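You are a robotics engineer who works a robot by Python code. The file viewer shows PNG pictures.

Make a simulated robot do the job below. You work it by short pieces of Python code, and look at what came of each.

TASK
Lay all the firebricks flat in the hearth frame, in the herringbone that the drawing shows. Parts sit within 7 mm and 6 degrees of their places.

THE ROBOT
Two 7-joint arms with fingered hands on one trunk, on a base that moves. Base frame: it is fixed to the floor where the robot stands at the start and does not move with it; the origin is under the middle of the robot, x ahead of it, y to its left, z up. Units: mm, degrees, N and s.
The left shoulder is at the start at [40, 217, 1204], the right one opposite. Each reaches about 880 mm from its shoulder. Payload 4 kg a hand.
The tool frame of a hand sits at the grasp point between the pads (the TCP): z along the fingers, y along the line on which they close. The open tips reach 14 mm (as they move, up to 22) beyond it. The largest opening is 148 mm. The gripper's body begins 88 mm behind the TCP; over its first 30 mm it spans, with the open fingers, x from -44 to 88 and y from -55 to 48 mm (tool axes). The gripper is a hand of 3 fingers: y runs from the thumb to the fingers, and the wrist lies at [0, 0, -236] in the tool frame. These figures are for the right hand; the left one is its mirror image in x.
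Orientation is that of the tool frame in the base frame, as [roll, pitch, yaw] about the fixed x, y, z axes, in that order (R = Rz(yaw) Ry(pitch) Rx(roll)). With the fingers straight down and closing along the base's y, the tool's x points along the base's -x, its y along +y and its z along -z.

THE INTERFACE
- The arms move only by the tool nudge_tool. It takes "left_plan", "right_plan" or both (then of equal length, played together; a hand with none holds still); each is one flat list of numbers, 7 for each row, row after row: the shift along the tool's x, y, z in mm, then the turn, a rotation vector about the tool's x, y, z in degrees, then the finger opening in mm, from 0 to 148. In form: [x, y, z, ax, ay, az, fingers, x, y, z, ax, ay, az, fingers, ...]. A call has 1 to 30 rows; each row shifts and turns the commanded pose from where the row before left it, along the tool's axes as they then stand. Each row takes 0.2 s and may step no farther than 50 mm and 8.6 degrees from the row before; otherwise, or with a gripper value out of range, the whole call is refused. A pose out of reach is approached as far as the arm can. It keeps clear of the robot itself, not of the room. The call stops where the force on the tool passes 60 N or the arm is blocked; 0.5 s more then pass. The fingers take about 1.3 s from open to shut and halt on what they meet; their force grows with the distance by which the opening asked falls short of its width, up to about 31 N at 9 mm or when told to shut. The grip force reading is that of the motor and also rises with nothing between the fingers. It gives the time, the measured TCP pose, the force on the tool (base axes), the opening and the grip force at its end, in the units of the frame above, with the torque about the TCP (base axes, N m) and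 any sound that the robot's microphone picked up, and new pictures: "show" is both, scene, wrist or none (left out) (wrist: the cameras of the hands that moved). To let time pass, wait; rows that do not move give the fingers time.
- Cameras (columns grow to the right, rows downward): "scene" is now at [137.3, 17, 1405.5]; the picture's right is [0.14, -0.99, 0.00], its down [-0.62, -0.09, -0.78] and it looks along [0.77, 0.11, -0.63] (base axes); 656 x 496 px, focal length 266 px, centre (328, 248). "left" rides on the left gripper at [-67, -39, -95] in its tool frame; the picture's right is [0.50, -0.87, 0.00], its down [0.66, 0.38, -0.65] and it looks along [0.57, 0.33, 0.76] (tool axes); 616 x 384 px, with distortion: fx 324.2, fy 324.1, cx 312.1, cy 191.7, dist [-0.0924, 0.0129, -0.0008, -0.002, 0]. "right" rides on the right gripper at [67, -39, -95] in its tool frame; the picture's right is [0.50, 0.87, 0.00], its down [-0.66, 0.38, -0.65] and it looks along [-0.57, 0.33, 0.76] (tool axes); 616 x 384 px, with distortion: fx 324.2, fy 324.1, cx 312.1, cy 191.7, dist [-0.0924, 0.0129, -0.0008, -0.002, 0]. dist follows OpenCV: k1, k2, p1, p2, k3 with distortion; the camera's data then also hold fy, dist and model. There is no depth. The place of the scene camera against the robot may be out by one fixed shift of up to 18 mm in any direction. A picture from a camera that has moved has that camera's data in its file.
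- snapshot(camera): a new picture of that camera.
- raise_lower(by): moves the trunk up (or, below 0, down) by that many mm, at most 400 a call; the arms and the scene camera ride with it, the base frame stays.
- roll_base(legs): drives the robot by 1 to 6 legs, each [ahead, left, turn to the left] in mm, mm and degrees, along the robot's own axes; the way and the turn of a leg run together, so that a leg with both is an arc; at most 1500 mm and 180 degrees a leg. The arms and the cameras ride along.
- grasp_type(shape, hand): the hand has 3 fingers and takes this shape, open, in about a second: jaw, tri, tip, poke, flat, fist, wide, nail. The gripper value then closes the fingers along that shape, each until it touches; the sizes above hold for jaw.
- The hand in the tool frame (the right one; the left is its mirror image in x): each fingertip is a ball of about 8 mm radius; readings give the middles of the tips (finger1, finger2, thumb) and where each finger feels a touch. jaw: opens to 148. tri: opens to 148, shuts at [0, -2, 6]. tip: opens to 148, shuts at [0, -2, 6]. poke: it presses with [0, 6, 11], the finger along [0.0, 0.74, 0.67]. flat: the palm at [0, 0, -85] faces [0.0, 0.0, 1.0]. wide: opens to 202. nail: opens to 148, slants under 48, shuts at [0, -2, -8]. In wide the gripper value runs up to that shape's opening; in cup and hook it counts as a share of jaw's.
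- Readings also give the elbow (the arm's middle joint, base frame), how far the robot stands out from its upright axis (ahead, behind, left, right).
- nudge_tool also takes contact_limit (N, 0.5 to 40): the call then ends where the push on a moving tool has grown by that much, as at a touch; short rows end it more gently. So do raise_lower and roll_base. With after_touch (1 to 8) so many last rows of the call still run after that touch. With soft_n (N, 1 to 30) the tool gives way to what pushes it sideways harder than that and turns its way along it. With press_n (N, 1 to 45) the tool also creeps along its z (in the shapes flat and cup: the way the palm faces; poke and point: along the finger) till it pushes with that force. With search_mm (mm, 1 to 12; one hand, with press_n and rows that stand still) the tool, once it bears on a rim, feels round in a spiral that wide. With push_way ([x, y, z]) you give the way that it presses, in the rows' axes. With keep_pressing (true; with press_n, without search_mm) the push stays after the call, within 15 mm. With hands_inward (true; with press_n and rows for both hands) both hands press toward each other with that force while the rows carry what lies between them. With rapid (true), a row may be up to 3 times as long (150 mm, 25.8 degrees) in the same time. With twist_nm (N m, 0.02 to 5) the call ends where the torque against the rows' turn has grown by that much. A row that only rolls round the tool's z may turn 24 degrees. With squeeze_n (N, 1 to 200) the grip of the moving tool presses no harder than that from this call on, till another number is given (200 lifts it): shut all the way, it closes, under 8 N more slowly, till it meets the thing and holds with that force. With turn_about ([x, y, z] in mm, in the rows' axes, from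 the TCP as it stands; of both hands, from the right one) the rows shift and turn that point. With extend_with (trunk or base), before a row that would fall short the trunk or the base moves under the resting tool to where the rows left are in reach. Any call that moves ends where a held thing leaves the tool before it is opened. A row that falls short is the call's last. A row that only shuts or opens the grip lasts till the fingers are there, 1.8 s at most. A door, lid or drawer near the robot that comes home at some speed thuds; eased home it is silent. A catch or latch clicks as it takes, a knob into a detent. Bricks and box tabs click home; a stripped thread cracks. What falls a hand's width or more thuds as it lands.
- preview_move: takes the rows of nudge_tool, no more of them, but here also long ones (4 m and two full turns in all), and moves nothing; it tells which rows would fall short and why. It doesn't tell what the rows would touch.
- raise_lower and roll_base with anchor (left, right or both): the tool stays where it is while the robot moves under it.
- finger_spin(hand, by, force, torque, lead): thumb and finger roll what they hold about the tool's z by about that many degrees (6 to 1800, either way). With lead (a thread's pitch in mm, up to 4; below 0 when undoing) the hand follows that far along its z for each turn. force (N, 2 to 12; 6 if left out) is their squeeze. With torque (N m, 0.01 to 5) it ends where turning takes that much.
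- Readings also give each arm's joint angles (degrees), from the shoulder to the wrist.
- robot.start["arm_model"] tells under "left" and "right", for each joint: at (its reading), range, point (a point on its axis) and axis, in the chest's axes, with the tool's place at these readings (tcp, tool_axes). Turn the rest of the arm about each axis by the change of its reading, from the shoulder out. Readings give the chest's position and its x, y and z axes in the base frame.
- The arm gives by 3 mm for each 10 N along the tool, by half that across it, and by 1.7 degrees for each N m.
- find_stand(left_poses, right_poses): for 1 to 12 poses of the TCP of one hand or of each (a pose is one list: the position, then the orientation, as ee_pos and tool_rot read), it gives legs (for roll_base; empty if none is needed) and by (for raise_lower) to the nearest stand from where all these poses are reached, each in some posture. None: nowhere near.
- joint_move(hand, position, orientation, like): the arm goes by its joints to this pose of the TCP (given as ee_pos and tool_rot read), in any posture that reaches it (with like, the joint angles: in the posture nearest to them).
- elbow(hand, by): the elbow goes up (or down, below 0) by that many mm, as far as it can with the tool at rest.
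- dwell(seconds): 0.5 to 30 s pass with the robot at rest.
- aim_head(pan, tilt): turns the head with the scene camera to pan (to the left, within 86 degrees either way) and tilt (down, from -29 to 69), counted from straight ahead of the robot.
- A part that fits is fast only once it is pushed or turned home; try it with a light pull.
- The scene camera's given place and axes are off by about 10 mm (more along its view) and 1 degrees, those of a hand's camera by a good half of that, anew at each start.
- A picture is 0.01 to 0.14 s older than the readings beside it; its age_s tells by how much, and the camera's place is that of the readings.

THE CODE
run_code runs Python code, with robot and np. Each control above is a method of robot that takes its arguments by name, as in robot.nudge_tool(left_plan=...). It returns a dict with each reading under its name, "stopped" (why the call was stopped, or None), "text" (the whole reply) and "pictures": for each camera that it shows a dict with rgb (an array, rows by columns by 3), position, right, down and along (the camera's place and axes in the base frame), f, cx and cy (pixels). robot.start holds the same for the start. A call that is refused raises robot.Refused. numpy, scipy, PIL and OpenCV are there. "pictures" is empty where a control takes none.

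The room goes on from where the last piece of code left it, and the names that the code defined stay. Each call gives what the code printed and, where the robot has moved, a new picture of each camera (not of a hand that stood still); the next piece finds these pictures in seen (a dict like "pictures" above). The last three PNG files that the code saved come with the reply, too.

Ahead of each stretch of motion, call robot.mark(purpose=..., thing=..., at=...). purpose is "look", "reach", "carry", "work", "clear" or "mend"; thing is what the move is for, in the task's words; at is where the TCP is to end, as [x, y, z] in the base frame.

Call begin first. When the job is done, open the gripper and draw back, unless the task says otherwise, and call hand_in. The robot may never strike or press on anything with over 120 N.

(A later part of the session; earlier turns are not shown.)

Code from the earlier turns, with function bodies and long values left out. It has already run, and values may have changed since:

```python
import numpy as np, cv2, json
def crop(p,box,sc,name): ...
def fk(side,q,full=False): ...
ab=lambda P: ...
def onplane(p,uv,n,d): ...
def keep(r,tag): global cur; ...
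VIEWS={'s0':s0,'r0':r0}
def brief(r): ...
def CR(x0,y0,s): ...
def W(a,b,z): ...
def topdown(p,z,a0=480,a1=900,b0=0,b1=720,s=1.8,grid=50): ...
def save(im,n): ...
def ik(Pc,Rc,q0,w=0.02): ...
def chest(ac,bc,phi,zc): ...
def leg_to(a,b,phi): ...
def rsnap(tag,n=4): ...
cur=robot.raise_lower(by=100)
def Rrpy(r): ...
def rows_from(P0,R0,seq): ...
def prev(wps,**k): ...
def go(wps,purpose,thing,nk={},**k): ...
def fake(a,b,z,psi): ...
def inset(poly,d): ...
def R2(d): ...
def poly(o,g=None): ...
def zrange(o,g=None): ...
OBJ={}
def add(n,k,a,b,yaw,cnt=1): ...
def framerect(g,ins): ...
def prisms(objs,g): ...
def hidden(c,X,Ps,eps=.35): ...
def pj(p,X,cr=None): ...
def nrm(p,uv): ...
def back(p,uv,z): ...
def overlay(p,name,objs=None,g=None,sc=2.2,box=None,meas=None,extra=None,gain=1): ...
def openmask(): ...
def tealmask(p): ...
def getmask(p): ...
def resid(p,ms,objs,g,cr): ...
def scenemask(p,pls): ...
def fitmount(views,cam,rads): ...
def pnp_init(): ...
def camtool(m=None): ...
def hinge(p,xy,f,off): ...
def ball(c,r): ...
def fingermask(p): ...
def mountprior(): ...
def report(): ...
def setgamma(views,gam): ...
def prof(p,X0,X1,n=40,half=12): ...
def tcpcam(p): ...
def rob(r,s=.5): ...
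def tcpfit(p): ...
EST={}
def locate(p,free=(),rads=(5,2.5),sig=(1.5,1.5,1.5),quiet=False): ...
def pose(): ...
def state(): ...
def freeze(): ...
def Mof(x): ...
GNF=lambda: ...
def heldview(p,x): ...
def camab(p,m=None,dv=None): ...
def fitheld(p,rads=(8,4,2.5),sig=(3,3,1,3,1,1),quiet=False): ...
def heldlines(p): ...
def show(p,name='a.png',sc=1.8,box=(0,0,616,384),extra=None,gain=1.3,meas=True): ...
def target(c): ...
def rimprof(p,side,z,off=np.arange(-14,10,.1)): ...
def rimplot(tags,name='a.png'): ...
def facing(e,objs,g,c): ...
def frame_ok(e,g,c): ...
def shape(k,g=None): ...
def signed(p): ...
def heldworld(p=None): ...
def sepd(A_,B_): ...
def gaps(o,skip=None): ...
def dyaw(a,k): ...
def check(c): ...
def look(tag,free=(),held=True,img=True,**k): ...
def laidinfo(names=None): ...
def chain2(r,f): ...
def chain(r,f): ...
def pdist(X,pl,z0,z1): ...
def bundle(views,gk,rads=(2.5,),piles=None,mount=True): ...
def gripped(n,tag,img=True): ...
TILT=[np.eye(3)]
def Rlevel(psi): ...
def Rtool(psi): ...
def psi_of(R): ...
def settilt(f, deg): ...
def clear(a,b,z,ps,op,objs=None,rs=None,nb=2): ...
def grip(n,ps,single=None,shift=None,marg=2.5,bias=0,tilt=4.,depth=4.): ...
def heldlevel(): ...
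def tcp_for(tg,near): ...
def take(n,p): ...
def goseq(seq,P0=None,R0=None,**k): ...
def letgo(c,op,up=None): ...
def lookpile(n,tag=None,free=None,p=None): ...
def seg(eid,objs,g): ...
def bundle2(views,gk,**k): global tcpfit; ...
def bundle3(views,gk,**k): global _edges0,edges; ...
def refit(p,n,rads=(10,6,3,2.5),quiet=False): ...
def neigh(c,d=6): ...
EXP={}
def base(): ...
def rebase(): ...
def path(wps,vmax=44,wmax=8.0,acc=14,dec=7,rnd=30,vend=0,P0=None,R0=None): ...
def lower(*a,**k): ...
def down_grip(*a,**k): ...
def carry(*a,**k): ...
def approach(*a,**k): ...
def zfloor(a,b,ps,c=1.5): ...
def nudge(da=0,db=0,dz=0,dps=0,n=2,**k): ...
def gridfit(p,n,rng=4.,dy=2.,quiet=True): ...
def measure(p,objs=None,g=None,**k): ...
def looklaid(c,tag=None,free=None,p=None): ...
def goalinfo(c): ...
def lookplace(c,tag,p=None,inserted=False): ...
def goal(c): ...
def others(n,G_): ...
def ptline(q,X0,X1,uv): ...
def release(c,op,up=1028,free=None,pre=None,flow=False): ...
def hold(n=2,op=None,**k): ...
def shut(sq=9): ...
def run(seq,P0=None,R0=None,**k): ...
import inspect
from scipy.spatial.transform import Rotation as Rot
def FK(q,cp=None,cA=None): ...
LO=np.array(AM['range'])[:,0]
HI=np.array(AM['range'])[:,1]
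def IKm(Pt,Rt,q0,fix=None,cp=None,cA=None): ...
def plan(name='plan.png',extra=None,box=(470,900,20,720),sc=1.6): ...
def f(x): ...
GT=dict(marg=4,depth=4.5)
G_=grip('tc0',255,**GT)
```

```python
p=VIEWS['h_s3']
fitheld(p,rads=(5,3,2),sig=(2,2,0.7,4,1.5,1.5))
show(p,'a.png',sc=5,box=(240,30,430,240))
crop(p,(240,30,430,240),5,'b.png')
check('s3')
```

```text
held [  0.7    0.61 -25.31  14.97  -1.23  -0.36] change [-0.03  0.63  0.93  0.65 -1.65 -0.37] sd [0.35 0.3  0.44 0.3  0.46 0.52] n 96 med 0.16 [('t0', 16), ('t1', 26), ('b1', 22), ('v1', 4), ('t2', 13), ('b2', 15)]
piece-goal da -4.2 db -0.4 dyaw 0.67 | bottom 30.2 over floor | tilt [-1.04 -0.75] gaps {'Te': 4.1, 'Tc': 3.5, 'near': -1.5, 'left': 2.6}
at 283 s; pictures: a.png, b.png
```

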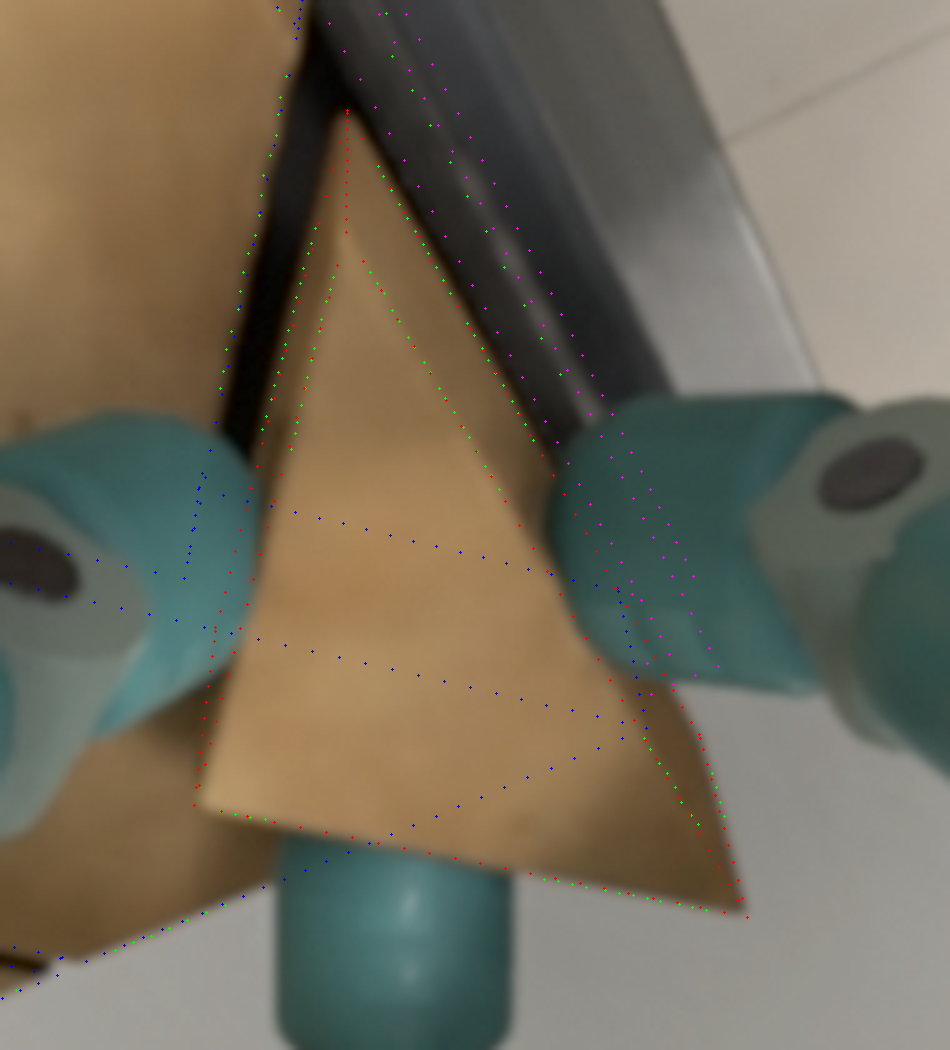

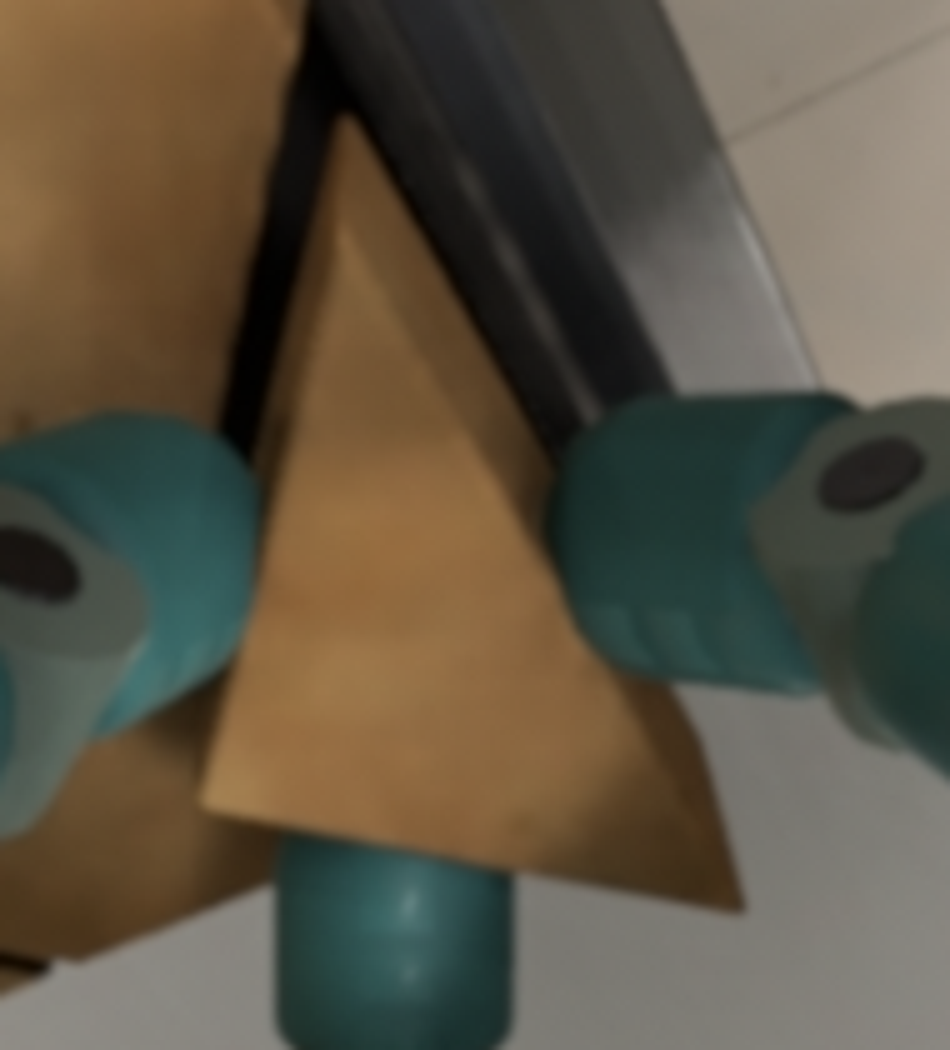

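```python
lower('s3',np.array([-3,0.]))
```

```text
stop error [-0.45  0.2  -1.29] psi -0.09
end [516.61 640.09] 1001.6999999999971 in 1009.1096032264172 drop 15.1
t 284.2 stop: - | ab [ 516.81  641.01 1002.1 ] psi 120.0 F [-0.2   0.47  0.2 ] w 24.7 gf 8.0 q [70, 25, -80, 125, -150, 127, 132]
  >> ['right_touch: [[13.2, 7.8, 6.9], [-11.9, 9.5, 4.6], [1.0, -14.1, 5.7]]']
held [  1.08   0.09 -25.34  14.35  -1.17  -0.35] change [ 0.38 -0.52 -0.03 -0.62  0.06  0.02] sd [0.31 0.25 0.28 0.45 0.29 0.28] n 53 med 0.11 [('t0', 16), ('t1', 24), ('t2', 13)]
locate n 118 med 0.16 dv [ 0.   -0.01  0.02  0.12  0.04  0.26] TCP [ 517.05  640.53 1002.2 ] psi 119.99 tilt [ 0.02 -0.21]
    Te [553.48 657.77 135.5 ] shift [0.21 0.27 0.03] pts 13
    Tc [ 517.39  585.32 -132.89] shift [ 0.29  0.34 -0.06] pts 40
piece-goal da 0.3 db 0.3 dyaw -0.28 | bottom 15.6 over floor | tilt [-0.89 -0.71] gaps {'Te': 0.1, 'Tc': 0.6, 'near': 3.6, 'left': 1.4}
Te vs nominal 0.8 0.6 0.49 vs goal -1.4 0.0 {'Tf': 2.6, 'W2': 3.4, 'Tc': 3.3, 'near': 3.8, 'left': 0.7}
Tc vs nominal 0.0 -1.2 2.10 vs goal -2.6 -2.0 {'W2': 3.0, 'W4': 1.2, 'Te': 3.3, 'near': 1.2}
at 284 s; pictures: scene, right, a.png
```

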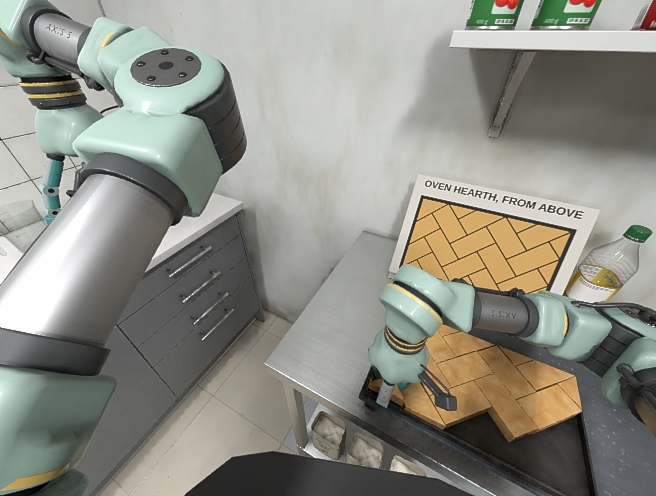

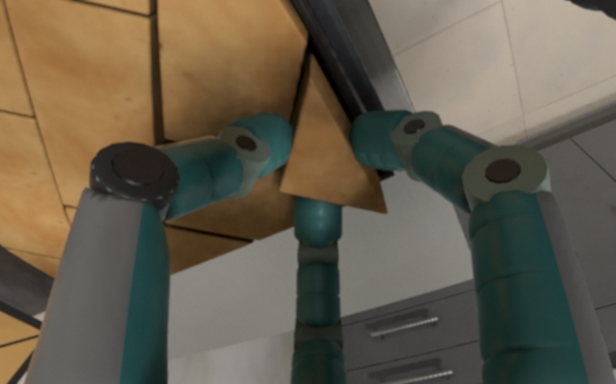

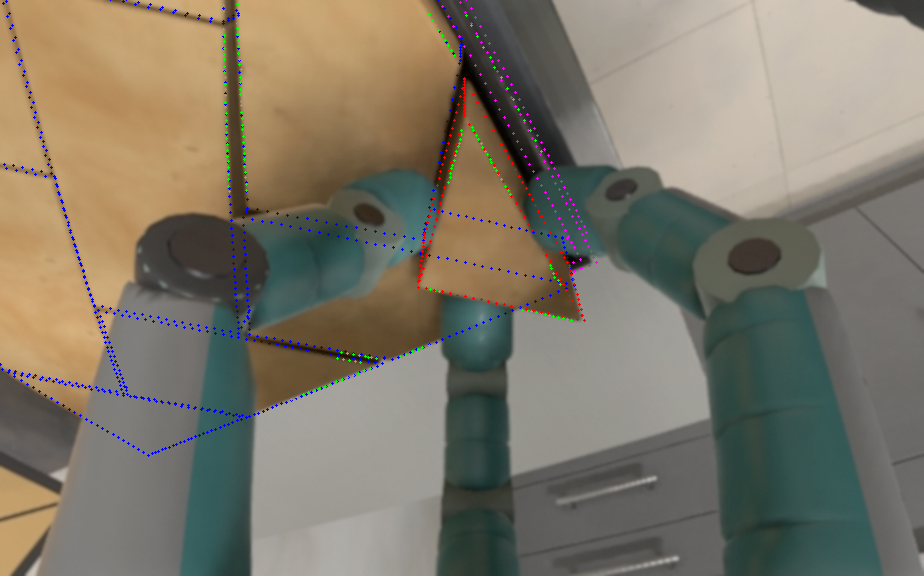

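```python
release('s3',38,pre=(-0.5,-0.4,-1.2),free=['Tc','Te'])
```

```text
t 285.9 stop: - | ab [517.03 638.6  999.6 ] psi 120.0 F [ 0.54 -0.6   0.6 ] w 39.5 gf 0.0 q [69, 25, -80, 125, -150, 127, 132]
  >> ['right_touch: [-, [-22.0, 13.1, 14.7], -]']
t 287.2 stop: - | ab [ 516.51  639.1  1028.  ] psi 120.0 F [0.17 0.65 0.7 ] w 38.5 gf 0.1 q [72, 25, -78, 126, -147, 130, 132]
grid s3 [ 0.61 -0.04 -0.04  0.5 ] 62
grid Tc [ 0.72 -0.02 -0.02 -0.5 ] 49
grid Te [ 0.34  1.63 -0.68  0.  ] 65
locate n 178 med 0.11 dv [-0.   -0.03  0.01  0.44 -0.05  0.04] TCP [ 517.9   639.02 1028.59] psi 120.02 tilt [ 0.1  -0.18]
    Tc [ 517.29  585.42 -133.25] shift [-0.07  0.11  0.15] pts 29
    Te [554.9  657.87 135.14] shift [-0.21  0.57 -0.23] pts 48
    s3 [515.5  640.37 135.36] shift [-0.12  0.02 -0.03] pts 53
Te vs nominal 2.2 0.7 0.13 vs goal -0.0 0.1 {'Tf': 1.8, 'W2': 2.6, 'Tc': 4.2, 's3': 2.5, 'near': 5.3, 'left': 0.7}
Tc vs nominal -0.1 -1.1 1.74 vs goal -2.7 -1.9 {'W2': 3.2, 'W4': 1.6, 'Te': 4.2, 's3': 1.1, 'near': 1.2}
s3 vs nominal 1.2 0.9 0.35 vs goal -1.6 0.3 {'Te': 2.5, 'Tc': 1.1, 'near': 2.8, 'left': 2.0}
at 287 s; pictures: scene, right, a.png
```

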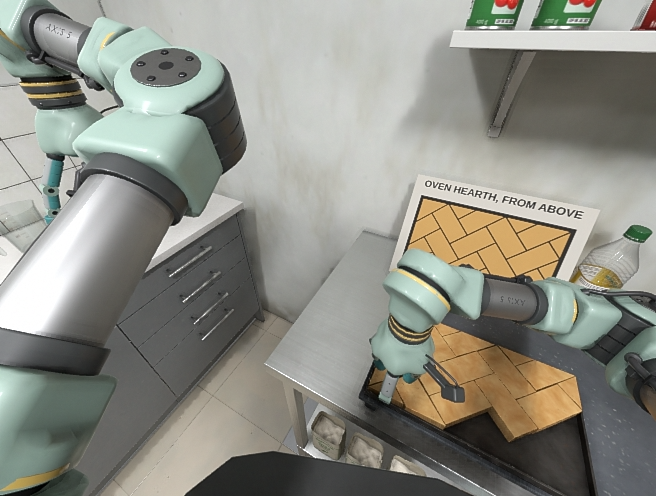

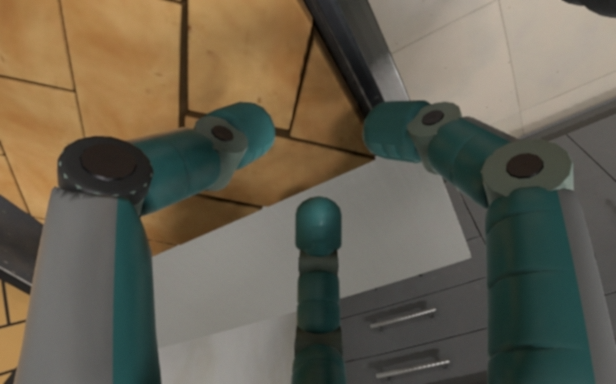

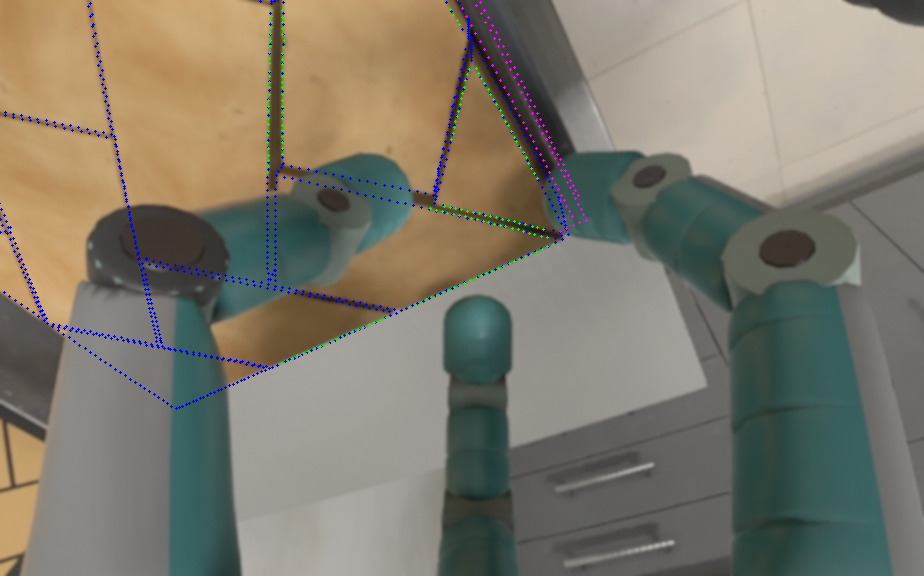

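```python
print(cur['robot x, y, heading'],cur['stands out'],cur['trunk travel left (down, up)'])
x,y,h=cur['robot x, y, heading'];c=np.array([x,y,0.]);print(ab(c))
leg=leg_to(150,570,5);print(leg)
def turned(P,dh,dc=np.zeros(3)):
    Rz=Rot.from_rotvec([0,0,np.radians(dh)]).as_matrix();return c+dc+Rz@(np.array(P)-c)
for k in ('left_ee_pos','left_elbow','right_ee_pos','right_elbow'):
    print(k,ab(np.array(cur[k],float)),ab(turned(cur[k],leg[2])))
# reach margins from stand 2
cp=turned(cur['chest position'],leg[2]);cA=Rot.from_rotvec([0,0,np.radians(leg[2])]).as_matrix()@np.array(cur['chest axes']).T
def best(a,b,z,ps,qs):
    out=[]
    for q3 in (-70,-85,-100,-115,-130):
        q,e=IKm(W(a,b,z),Rtool(ps),np.array(qs,float),fix=(2,q3),cp=cp,cA=cA)
        out.append((round(float(np.min(np.minimum(q-LO,HI-q))),1),round(e,1),np.round(q).astype(int).tolist()))
    out=[o for o in out if o[1]<1]
    return max(out) if out else None
settilt
TILT[0]=np.eye(3)
for nm,a,b,z,ps,q7 in [('Wa0',667,116,981,365,-170),('Wa0',667,116,981,245,-60),('Wa0',667,116,981,125,60),('W8',546,368,999,225,20),('W8',546,368,999,105,140),('W8',560,382,1000,285,-30),('Ra',611,91,981,360,-170),('Ra',611,91,981,240,-60),('Ra',611,91,981,120,60),('Td',534,445,1001,315,-50),('Td',534,445,1001,195,60),('Td',534,445,1001,75,170),('s4',516,498,1001,120,130),('s4',516,498,1001,240,20),('s4',516,498,1001,360,-100),('s5',516,357,1001,120,130),('s5',516,357,1001,240,20),('s5',516,357,1001,360,-100),('s8',535,337,1001,90,150),('s8',535,337,1001,210,30),('s8',535,337,1001,330,-80),('s7',606,337,1001,90,150),('s7',606,337,1001,210,30),('ta0',750,85,983,135,30),('ta0',750,85,983,255,-80),('tb0',750,181,983,255,-80)]:
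    print(nm,ps,best(a,b,z,ps,[95,60,-105,120,-125,95,q7]))
```

```text
[271.1, 530.8, 8.4] [580.0, 276.0, 494.0, 407.0] [-475.0, 31.0]
[[151.8  576.37   0.  ]]
[-3.1816903223236395, -5.826613757955043, -15.700000000000001]
left_ee_pos [[ 451.86 1152.   1278.4 ]] [[ 596.43 1049.33 1278.4 ]]
left_elbow [[ 439.71  881.51 1445.7 ]] [[ 511.53  792.21 1445.7 ]]
right_ee_pos [[ 516.51  639.1  1028.  ]] [[ 519.88  538.07 1028.  ]]
right_elbow [[ 615.24  386.23 1207.5 ]] [[ 546.5   267.92 1207.5 ]]
Wa0 365 (-16.2, np.float64(0.0), [105, 64, -130, 82, -101, 76, -188])
Wa0 245 (47.0, np.float64(0.0), [86, 68, -100, 82, -117, 90, -72])
Wa0 125 (47.0, np.float64(0.0), [86, 68, -100, 82, -117, 90, 48])
W8 225 (15.1, np.float64(0.0), [109, 49, -130, 129, -117, 73, 17])
W8 105 (15.1, np.float64(0.0), [109, 49, -130, 129, -117, 73, 137])
W8 285 (18.1, np.float64(0.0), [98, 50, -115, 126, -122, 85, -49])
Ra 360 (-10.8, np.float64(0.0), [108, 75, -130, 92, -109, 80, -183])
Ra 240 (45.8, np.float64(0.0), [85, 77, -100, 92, -118, 90, -66])
Ra 120 (45.8, np.float64(0.0), [85, 77, -100, 92, -118, 90, 54])
Td 315 (14.4, np.float64(0.0), [109, 34, -130, 130, -115, 68, -57])
Td 195 (14.4, np.float64(0.0), [109, 34, -130, 130, -115, 68, 63])
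Td 75 (13.4, np.float64(0.0), [75, 42, -85, 130, -140, 114, 159])
s4 120 (14.4, np.float64(0.0), [110, 22, -130, 130, -113, 63, 150])
s4 240 (14.4, np.float64(0.0), [110, 22, -130, 130, -113, 63, 30])
s4 360 (14.4, np.float64(0.0), [110, 22, -130, 130, -113, 63, -90])
s5 120 (8.8, np.float64(0.0), [109, 53, -130, 135, -121, 76, 124])
s5 240 (8.8, np.float64(0.0), [109, 53, -130, 135, -121, 76, 4])
s5 360 (8.8, np.float64(0.0), [109, 53, -130, 135, -121, 76, -116])
s8 90 (13.0, np.float64(0.0), [109, 55, -130, 131, -119, 77, 147])
s8 210 (13.0, np.float64(0.0), [109, 55, -130, 131, -119, 77, 27])
s8 330 (13.0, np.float64(0.0), [109, 55, -130, 131, -119, 77, -93])
s7 90 (28.5, np.float64(0.0), [77, 56, -85, 116, -133, 106, 120])
s7 210 (28.4, np.float64(0.0), [99, 54, -115, 116, -118, 85, 11])
ta0 135 (45.9, np.float64(0.0), [85, 52, -100, 48, -110, 93, 17])
ta0 255 (45.9, np.float64(0.0), [85, 52, -100, 48, -110, 93, -103])
tb0 255 (47.0, np.float64(0.0), [86, 51, -100, 65, -114, 92, -84])
at 287 s; pictures: none, as the robot has not moved
```

```python
Pend=turned(cur['right_ee_pos'],leg[2])
robot.mark(purpose='reach',thing='firebrick',at=[float(x) for x in np.round(Pend)])
cur=robot.roll_base(legs=[[0.0,0.0,float(leg[2])]])
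EST.clear();EXP.clear();state();print(cur['stopped'],cur['robot x, y, heading'],cur['stands out'])
p=rsnap('stand2');locate(p);show(p,'a.png',sc=1.5)
```

```text
t 288.7 stop: - | ab [ 521.5   537.33 1028.6 ] psi 104.1 F [-0.12  0.08  0.  ] w 38.5 gf 0.0 q [72, 25, -78, 126, -147, 130, 132]
None [266.0, 531.2, -8.0] [580.0, 276.0, 496.0, 406.0]
Traceback (most recent call last):
  File "code140", line 5, in <module>
    p=rsnap('stand2');locate(p);show(p,'a.png',sc=1.5)
                      ~~~~~~^^^
  File "code23", line 7, in locate
    objs=p['objs'];setgamma([p],2.2)
         ~^^^^^^^^
KeyError: 'objs'
at 289 s; pictures: scene, right, left
```

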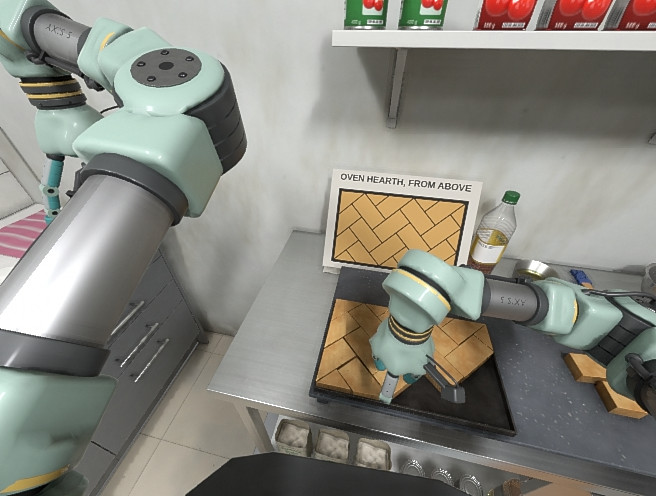

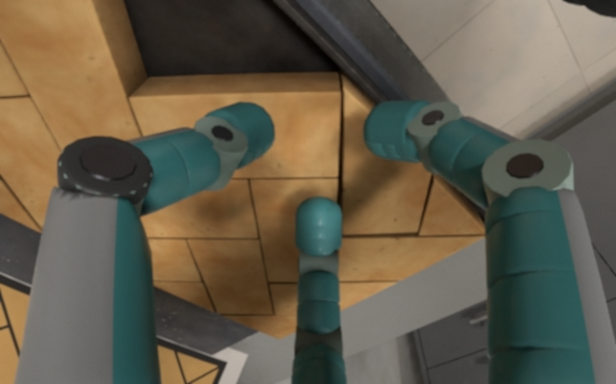

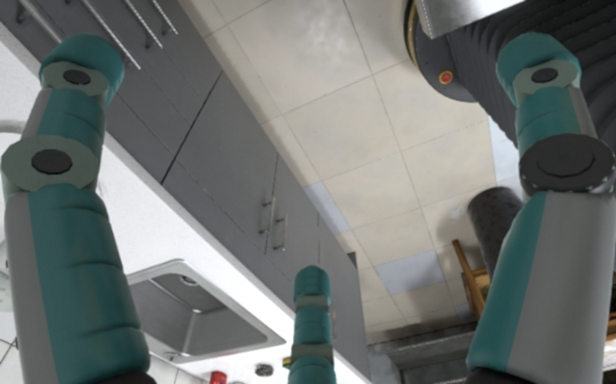

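```python
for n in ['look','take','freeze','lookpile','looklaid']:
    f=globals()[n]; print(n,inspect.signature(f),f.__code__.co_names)
p=take('stand2');locate(p,rads=(10,6,3,2.5),sig=(4,4,2));show(p,'a.png',sc=1.5)
```

```text
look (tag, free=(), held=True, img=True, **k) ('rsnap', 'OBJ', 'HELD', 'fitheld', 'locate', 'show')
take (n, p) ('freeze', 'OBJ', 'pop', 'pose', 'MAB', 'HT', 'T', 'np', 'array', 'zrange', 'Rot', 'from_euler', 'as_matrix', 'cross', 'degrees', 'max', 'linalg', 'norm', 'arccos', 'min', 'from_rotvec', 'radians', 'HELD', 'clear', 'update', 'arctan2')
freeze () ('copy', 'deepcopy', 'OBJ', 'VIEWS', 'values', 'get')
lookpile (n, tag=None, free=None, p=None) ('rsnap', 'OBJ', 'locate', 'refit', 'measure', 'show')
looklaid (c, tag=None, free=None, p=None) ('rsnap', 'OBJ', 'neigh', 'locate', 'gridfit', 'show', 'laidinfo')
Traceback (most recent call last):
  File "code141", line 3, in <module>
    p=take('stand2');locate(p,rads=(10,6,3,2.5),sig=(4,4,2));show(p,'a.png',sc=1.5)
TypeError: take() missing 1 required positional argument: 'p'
at 289 s; pictures: none, as the robot has not moved
```

```python
p=look('stand2',held=False,rads=(10,6,3,2.5),sig=(4,4,2))
```

```text
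locate n 224 med 0.16 dv [-0.1   0.04  0.03 -0.11 -0.7   0.09] TCP [ 521.13  536.71 1028.33] psi 104.04 tilt [-0.01 -0.25]
at 289 s; pictures: a.png
```

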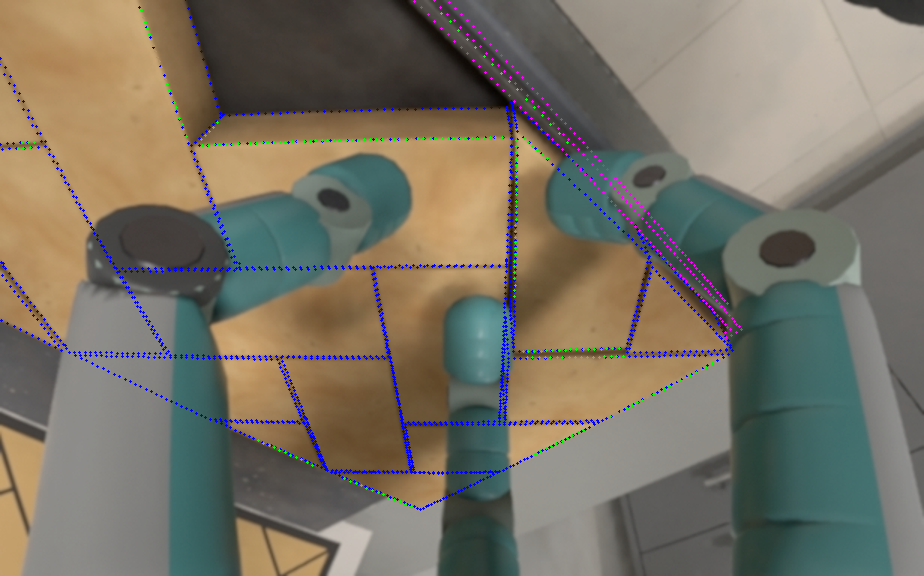

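```python
v=VIEWS['a_Wa1']
for uv in [(563,1),(615,70),(527,200),(450,247),(350,305)]:
    print(uv,np.round(back(v,np.array([uv],float),957.1),0))
G_=grip('Wa0',245,single=185,shift=-4,marg=3.5,tilt=4,depth=4.5);print(np.round(G_,1),np.round(TILT[0],3),clear(*G_))
u=np.array([np.cos(np.radians(OBJ['Wa0']['yaw'])),np.sin(np.radians(OBJ['Wa0']['yaw']))])
for s in (-30,-28,-24,-20,-15,-10,0):
    print(s,clear(G_[0]+u[0]*s,G_[1]+u[1]*s,*G_[2:]))
```

```text
(563, 1) [[584.   9. 957.]]
(615, 70) [[532.   8. 957.]]
(527, 200) [[489.  90. 957.]]
(450, 247) [[493. 155. 957.]]
(350, 305) [[499. 268. 957.]]
[668.  121.4 980.6 245.3  78.7] [[ 1.    0.   -0.06]
 [ 0.    1.    0.04]
 [ 0.06 -0.04  1.  ]] [[(3.4, 'Wa0'), (20.1, 'ta1')], [(-11.5, 'Ra'), (3.4, 'Wa0')], [(3.4, 'Wa0'), (29.1, 'tb1')]]
-30 [[(3.4, 'Wa0'), (23.3, 'ta1')], [(3.4, 'Wa0'), (6.6, 'Ra')], [(20.4, 'Wa0'), (33.4, 'tb1')]]
-28 [[(3.4, 'Wa0'), (23.0, 'ta1')], [(3.4, 'Wa0'), (4.6, 'Ra')], [(18.6, 'Wa0'), (32.8, 'tb1')]]
-24 [[(3.4, 'Wa0'), (22.6, 'ta1')], [(0.6, 'Ra'), (3.4, 'Wa0')], [(15.0, 'Wa0'), (31.7, 'tb1')]]
-20 [[(3.4, 'Wa0'), (22.2, 'ta1')], [(-3.3, 'Ra'), (3.4, 'Wa0')], [(11.7, 'Wa0'), (30.9, 'tb1')]]
-15 [[(3.4, 'Wa0'), (21.7, 'ta1')], [(-8.1, 'Ra'), (3.4, 'Wa0')], [(7.9, 'Wa0'), (30.4, 'tb1')]]
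-10 [[(3.4, 'Wa0'), (21.1, 'ta1')], [(-12.2, 'Ra'), (3.4, 'Wa0')], [(4.9, 'Wa0'), (30.0, 'tb1')]]
0 [[(3.4, 'Wa0'), (20.1, 'ta1')], [(-11.5, 'Ra'), (3.4, 'Wa0')], [(3.4, 'Wa0'), (29.1, 'tb1')]]
at 289 s; pictures: none, as the robot has not moved
```

```python
Gs=(G_[0]-29*u[0],G_[1]-29*u[1])+tuple(G_[2:])
approach('Wa0',Gs,zc=1045,free=['Ra'])
```

```text
t 294.5 stop: - | ab [ 666.15  148.52 1005.  ] psi 245.1 F [ 0.81 -0.44  0.3 ] w 77.8 gf 0.0 q [90, 64, -102, 84, -118, 98, -71]
refit Wa0 [656.28 116.17 -84.61] shift [ 0.1  -0.16  0.13] n 108 med 0.28 [('t0', 42), ('t2', 31), ('b2', 11), ('t3', 19), ('v3', 5)]
refit Ra [599.84  83.03 -90.05] shift [-0.15  0.3   0.02] n 86 med 0.09 [('t0', 15), ('t1', 24), ('t2', 38), ('t3', 4), ('b3', 5)]
locate n 195 med 0.18 dv [ 0.04  0.02 -0.03  0.68  1.37  0.4 ] TCP [ 666.45  149.86 1005.01] psi 245.06 tilt [-4.18 -0.09]
at 295 s; pictures: scene, right, a.png
```

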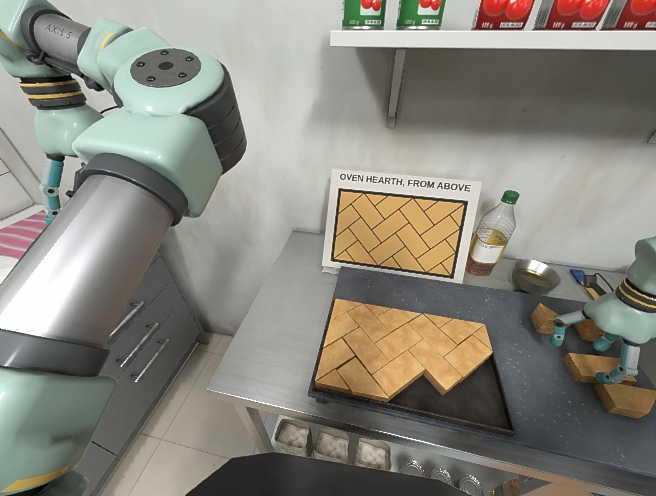

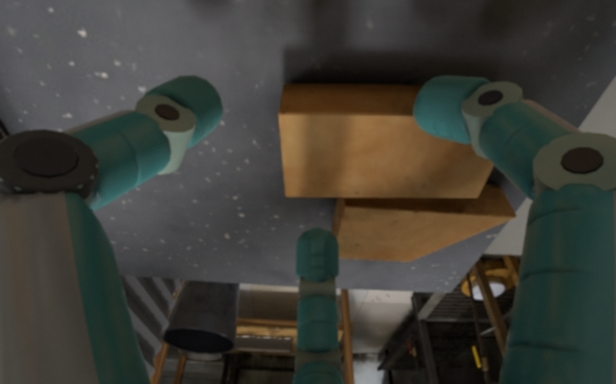

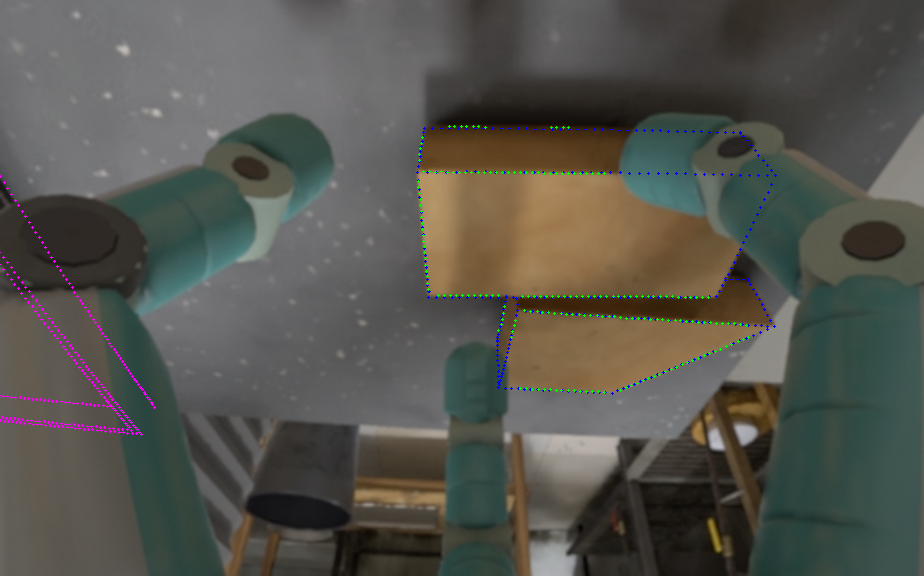

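```python
G_=grip('Wa0',245,single=185,shift=-3,marg=3.5,tilt=4,depth=4.5);print(np.round(G_,1))
u=np.array([np.cos(np.radians(OBJ['Wa0']['yaw'])),np.sin(np.radians(OBJ['Wa0']['yaw']))])
a,b,z,ps,op=G_
rebase();P0,R0=pose()
steps=[(-30,19.5),(-30,14.7),(-30,10),(-29.5,5.3),(-28,1.5),(-24.5,0),(-19.6,0),(-14.7,0),(-9.8,0),(-4.9,0),(0,0)]
seq=[(W(a+u[0]*s,b+u[1]*s,z+dz),Rtool(ps),op) for s,dz in steps]
robot.mark(purpose='reach',thing='firebrick',at=[float(x) for x in np.round(seq[-1][0])])
run(seq,P0,R0,contact_limit=5.0)
OBJ['Ra'].update(a=597.5,b=60.0,yaw=-98)
p=rsnap('Wa0w');p['objs']=OBJ
refit(p,'Ra',rads=(16,10,6,3,2.5));p=lookpile('Wa0',free=['Ra'],p=p)
```

```text
[668.2 120.2 980.6 245.4  78.7]
stop error [ 1.1  -0.45 -0.09] psi -0.19
t 297.2 stop: - | ab [668.07 120.48 978.1 ] psi 245.6 F [0.03 0.31 0.2 ] w 78.9 gf 0.1 q [86, 64, -101, 79, -116, 94, -74]
  >> ['right_touch: [-, [-42.0, 32.2, 2.8], -]']
refit Ra [596.95  63.46 -98.65] shift [-0.55  3.46 -0.65] n 82 med 0.39 [('t0', 9), ('t1', 28), ('t2', 40), ('v2', 5)]
refit Wa0 [656.45 114.12 -84.71] shift [ 0.2  -1.97 -0.12] n 121 med 0.2 [('t0', 40), ('t2', 61), ('t3', 20)]
refit Ra [596.59  63.73 -98.64] shift [-0.36  0.27  0.01] n 82 med 0.34 [('t0', 9), ('t1', 28), ('t2', 40), ('v2', 5)]
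locate n 224 med 0.29 dv [ 0.    0.01  0.01 -0.45 -0.43 -0.36] TCP [668.03 119.97 977.71] psi 245.56 tilt [-3.62 -0.45]
at 297 s; pictures: scene, right, a.png
```

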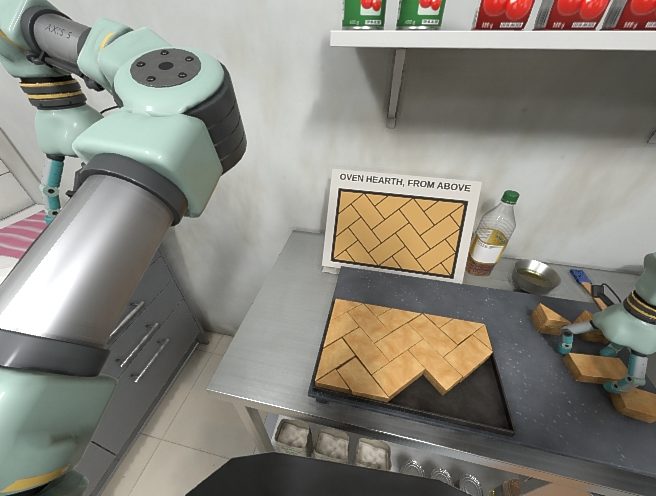

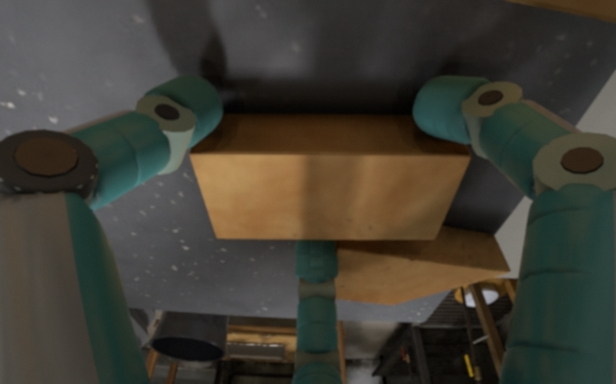

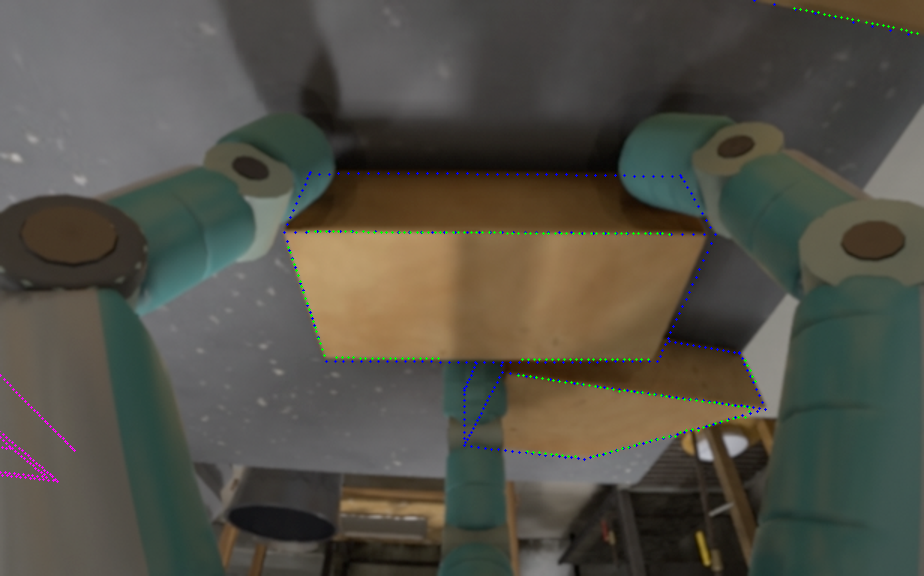

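```python
OBJ['Wa0'].update(b=115.2)
rebase();shut(9);gripped('Wa0','Wa0g')
```

```text
stop error [-0.13 -0.25 -2.89] psi 0.15
t 298.8 stop: - | ab [667.76 119.09 978.9 ] psi 245.6 F [-0.38  0.33 -0.2 ] w 60.6 gf 8.9 q [86, 64, -101, 79, -116, 94, -74]
  >> ['right_mean force: [0.18, 0.45, 0.29]', 'right_touch: [[24.6, 17.3, 3.9], [-31.2, 18.2, 5.8], [-5.4, -34.1, 5.5]]']
tips [[29.6, 13.7, 4.4], [-35.7, 21.0, 5.3], [-0.1, -37.0, 5.5]]
held [  9.01  -8.46 -22.28  29.86   3.8    2.14] change [ 0.52 -1.14 -0.06  0.11  0.58  0.2 ] sd [0.18 0.29 0.25 0.52 0.27 0.43] n 142 med 0.08 [('t0', 53), ('t1', 16), ('t2', 49), ('b2', 7), ('t3', 17)]
locate n 92 med 0.32 dv [ 0.03 -0.07  0.02 -0.17 -0.2  -1.63] TCP [668.14 119.55 976.96] psi 245.52 tilt [-3.59 -0.44]
at 299 s; pictures: scene, right, a.png
```

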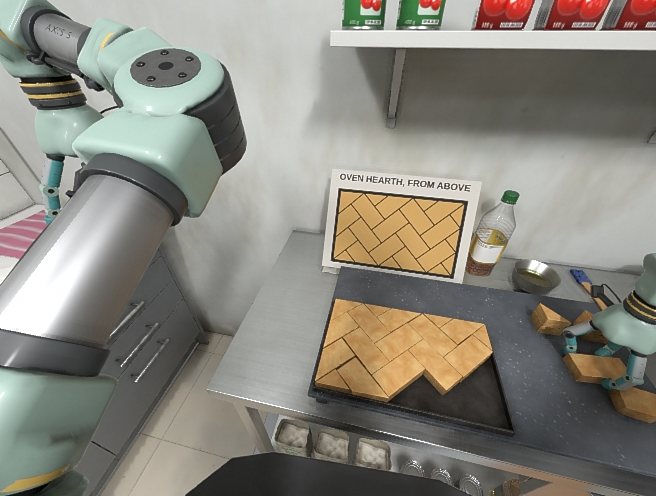

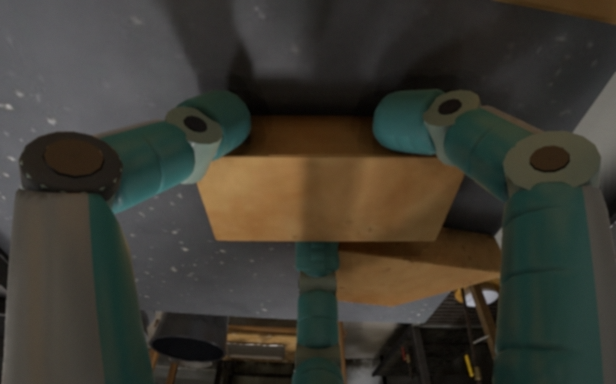

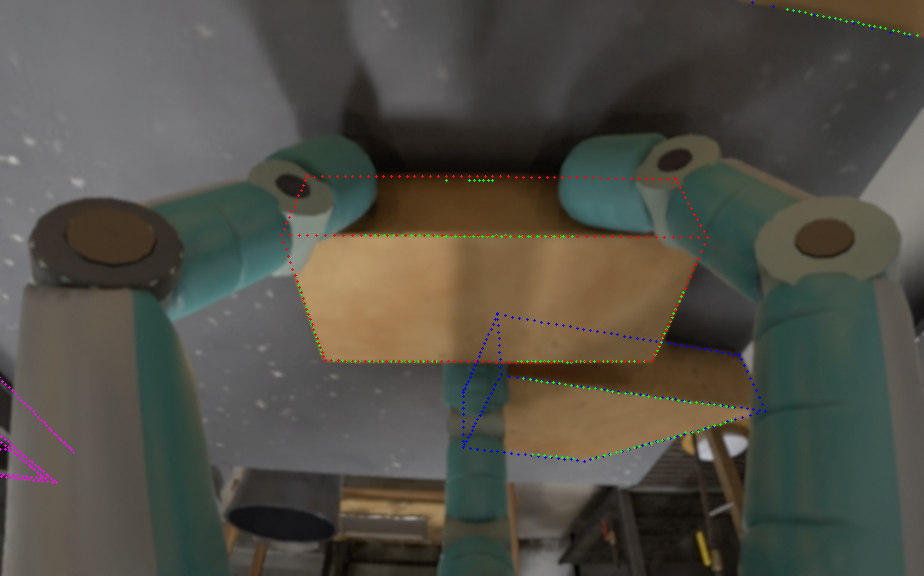

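```python
goalinfo('W8')
P_,R_=pose();EST['P']=P_+np.array([0,0,2.0])
p=carry('W8',(-0.5,-4),105,zc=1045)
```

```text
W8 goal vs nominal 1.9 1.8 -0.00 {'W7': 0.7, 'W6': 2.3, 'near': 4.0, 'right': 3.6}
stop error [ 0.07 -0.5   0.38] psi 0.00
t 304.3 stop: - | ab [ 548.16  360.14 1014.7 ] psi 105.6 F [ 0.73 -0.05 -3.  ] w 59.2 gf 9.5 q [73, 58, -80, 131, -136, 108, 116]
  >> ['right_touch: [[23.8, 15.2, 4.7], [-32.5, 18.4, 5.5], [-4.8, -32.7, 4.0]]']
held [  8.76  -8.48 -23.59  31.1    2.51   1.75] change [-0.24 -0.01 -1.32  1.24 -1.29 -0.39] sd [0.22 0.21 0.24 0.63 0.45 0.54] n 155 med 0.14 [('t0', 52), ('t1', 13), ('t2', 41), ('b2', 35), ('t3', 14)]
locate n 109 med 0.2 dv [-0.03  0.   -0.   -0.1   0.2   0.54] TCP [ 547.25  359.62 1014.69] psi 105.55 tilt [2.43 2.73]
    W7 [624.16 375.73 -44.75] shift [0. 0. 0.] pts 0
    W6 [ 590.67  447.05 -135.72] shift [ 0.09 -0.1   0.01] pts 2
piece-goal da -0.6 db -4.7 dyaw 1.64 | bottom 30.6 over floor | tilt [-0.48 -0.37] gaps {'W7': 3.2, 'W6': 6.2, 'near': 3.0, 'right': -0.6}
W7 vs nominal 0.7 1.4 0.24 vs goal -0.8 -0.8 {'W5': 1.3, 'Tb': 1.5, 's6': 1.6, 'W6': 1.0, 'right': 3.2}
W6 vs nominal 2.6 2.0 -0.74 vs goal 0.7 0.2 {'W5': 0.4, 'W3': 0.8, 'W7': 1.0, 'W4': 0.7}
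at 304 s; pictures: scene, right, a.png
```

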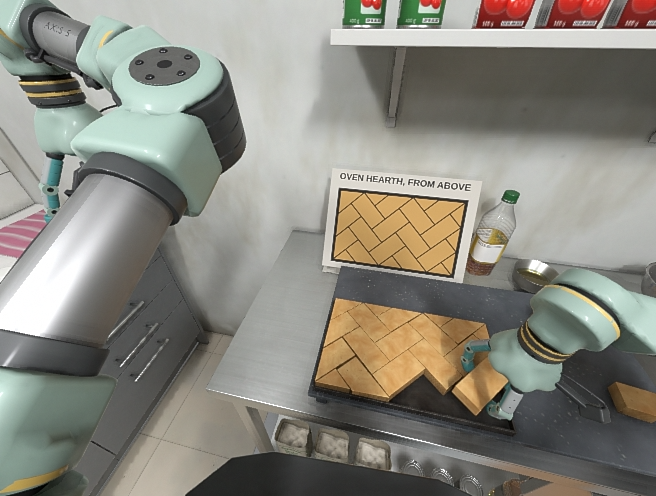

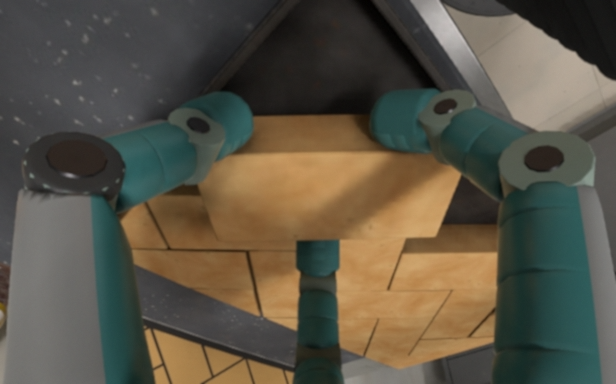

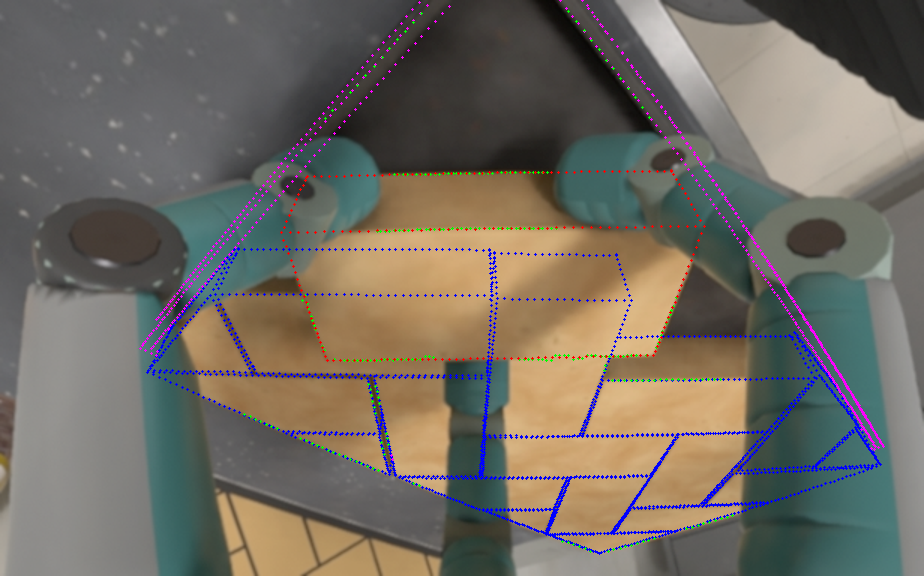

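```python
p=VIEWS['h_W8']
fitheld(p,rads=(3,2),sig=(2,2,1,3,2,2))
show(p,'a.png',sc=4,box=(170,90,490,290))
check('W8')
```

```text
held [  8.86  -8.56 -23.68  30.95   2.3    1.84] change [ 0.09 -0.09 -0.09 -0.15 -0.21  0.08] sd [0.19 0.17 0.2  0.61 0.44 0.54] n 157 med 0.12 [('t0', 53), ('t1', 13), ('t2', 41), ('b2', 36), ('t3', 14)]
piece-goal da -0.5 db -4.5 dyaw 1.48 | bottom 30.5 over floor | tilt [-0.71 -0.34] gaps {'W7': 3.2, 'W6': 6.0, 'near': 3.1, 'right': -0.5}
at 304 s; pictures: a.png
```

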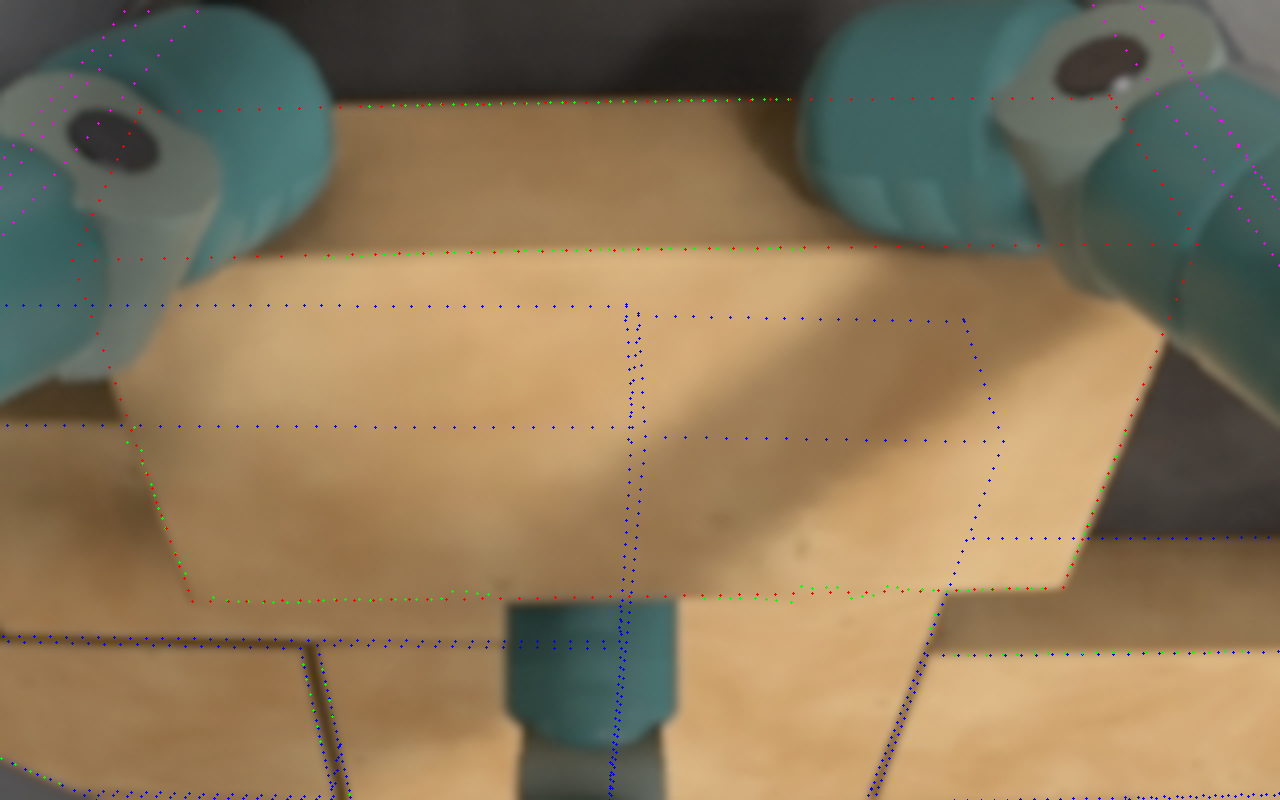

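```python
lower('W8',np.array([-2.2,-2.5]))
```

```text
stop error [ 0.01 -0.5   1.49] psi 0.40
end [547.31 364.3 ] 998.0999999999963 in 1006.5994834300058 drop 14.0
t 305.8 stop: - | ab [547.37 366.11 997.9 ] psi 104.0 F [-0.14 -0.75 -2.3 ] w 59.5 gf 8.9 q [71, 57, -82, 131, -139, 106, 120]
  >> ['right_touch: [[24.8, 16.0, 5.6], [-32.3, 18.7, 6.0], [-3.8, -33.4, 4.7]]']
held [  9.06  -8.44 -23.43  31.21   2.16   1.8 ] change [ 0.2   0.13  0.25  0.26 -0.14 -0.04] sd [0.2  0.24 0.22 0.42 0.25 0.32] n 122 med 0.22 [('t0', 51), ('t1', 14), ('t2', 42), ('t3', 15)]
locate n 109 med 0.23 dv [-0.01 -0.04 -0.05  0.31  0.22  1.1 ] TCP [546.96 365.52 998.38] psi 103.93 tilt [2.93 2.66]
    W7 [624.11 375.68 -44.76] shift [-0.05 -0.05 -0.01] pts 5
    W6 [ 590.85  446.86 -135.68] shift [ 0.18 -0.18  0.04] pts 6
piece-goal da -0.4 db 1.3 dyaw 0.11 | bottom 14.5 over floor | tilt [-1.27 -0.39] gaps {'W7': 0.0, 'W6': 1.8, 'near': 3.5, 'right': 4.9}
W7 vs nominal 0.6 1.3 0.23 vs goal -0.8 -0.9 {'W5': 1.4, 'Tb': 1.6, 's6': 1.6, 'W6': 0.8, 'right': 3.2}
W6 vs nominal 2.7 1.8 -0.69 vs goal 0.9 0.0 {'W5': 0.2, 'W3': 0.8, 'W7': 0.8, 'W4': 1.0}
at 306 s; pictures: scene, right, a.png
```

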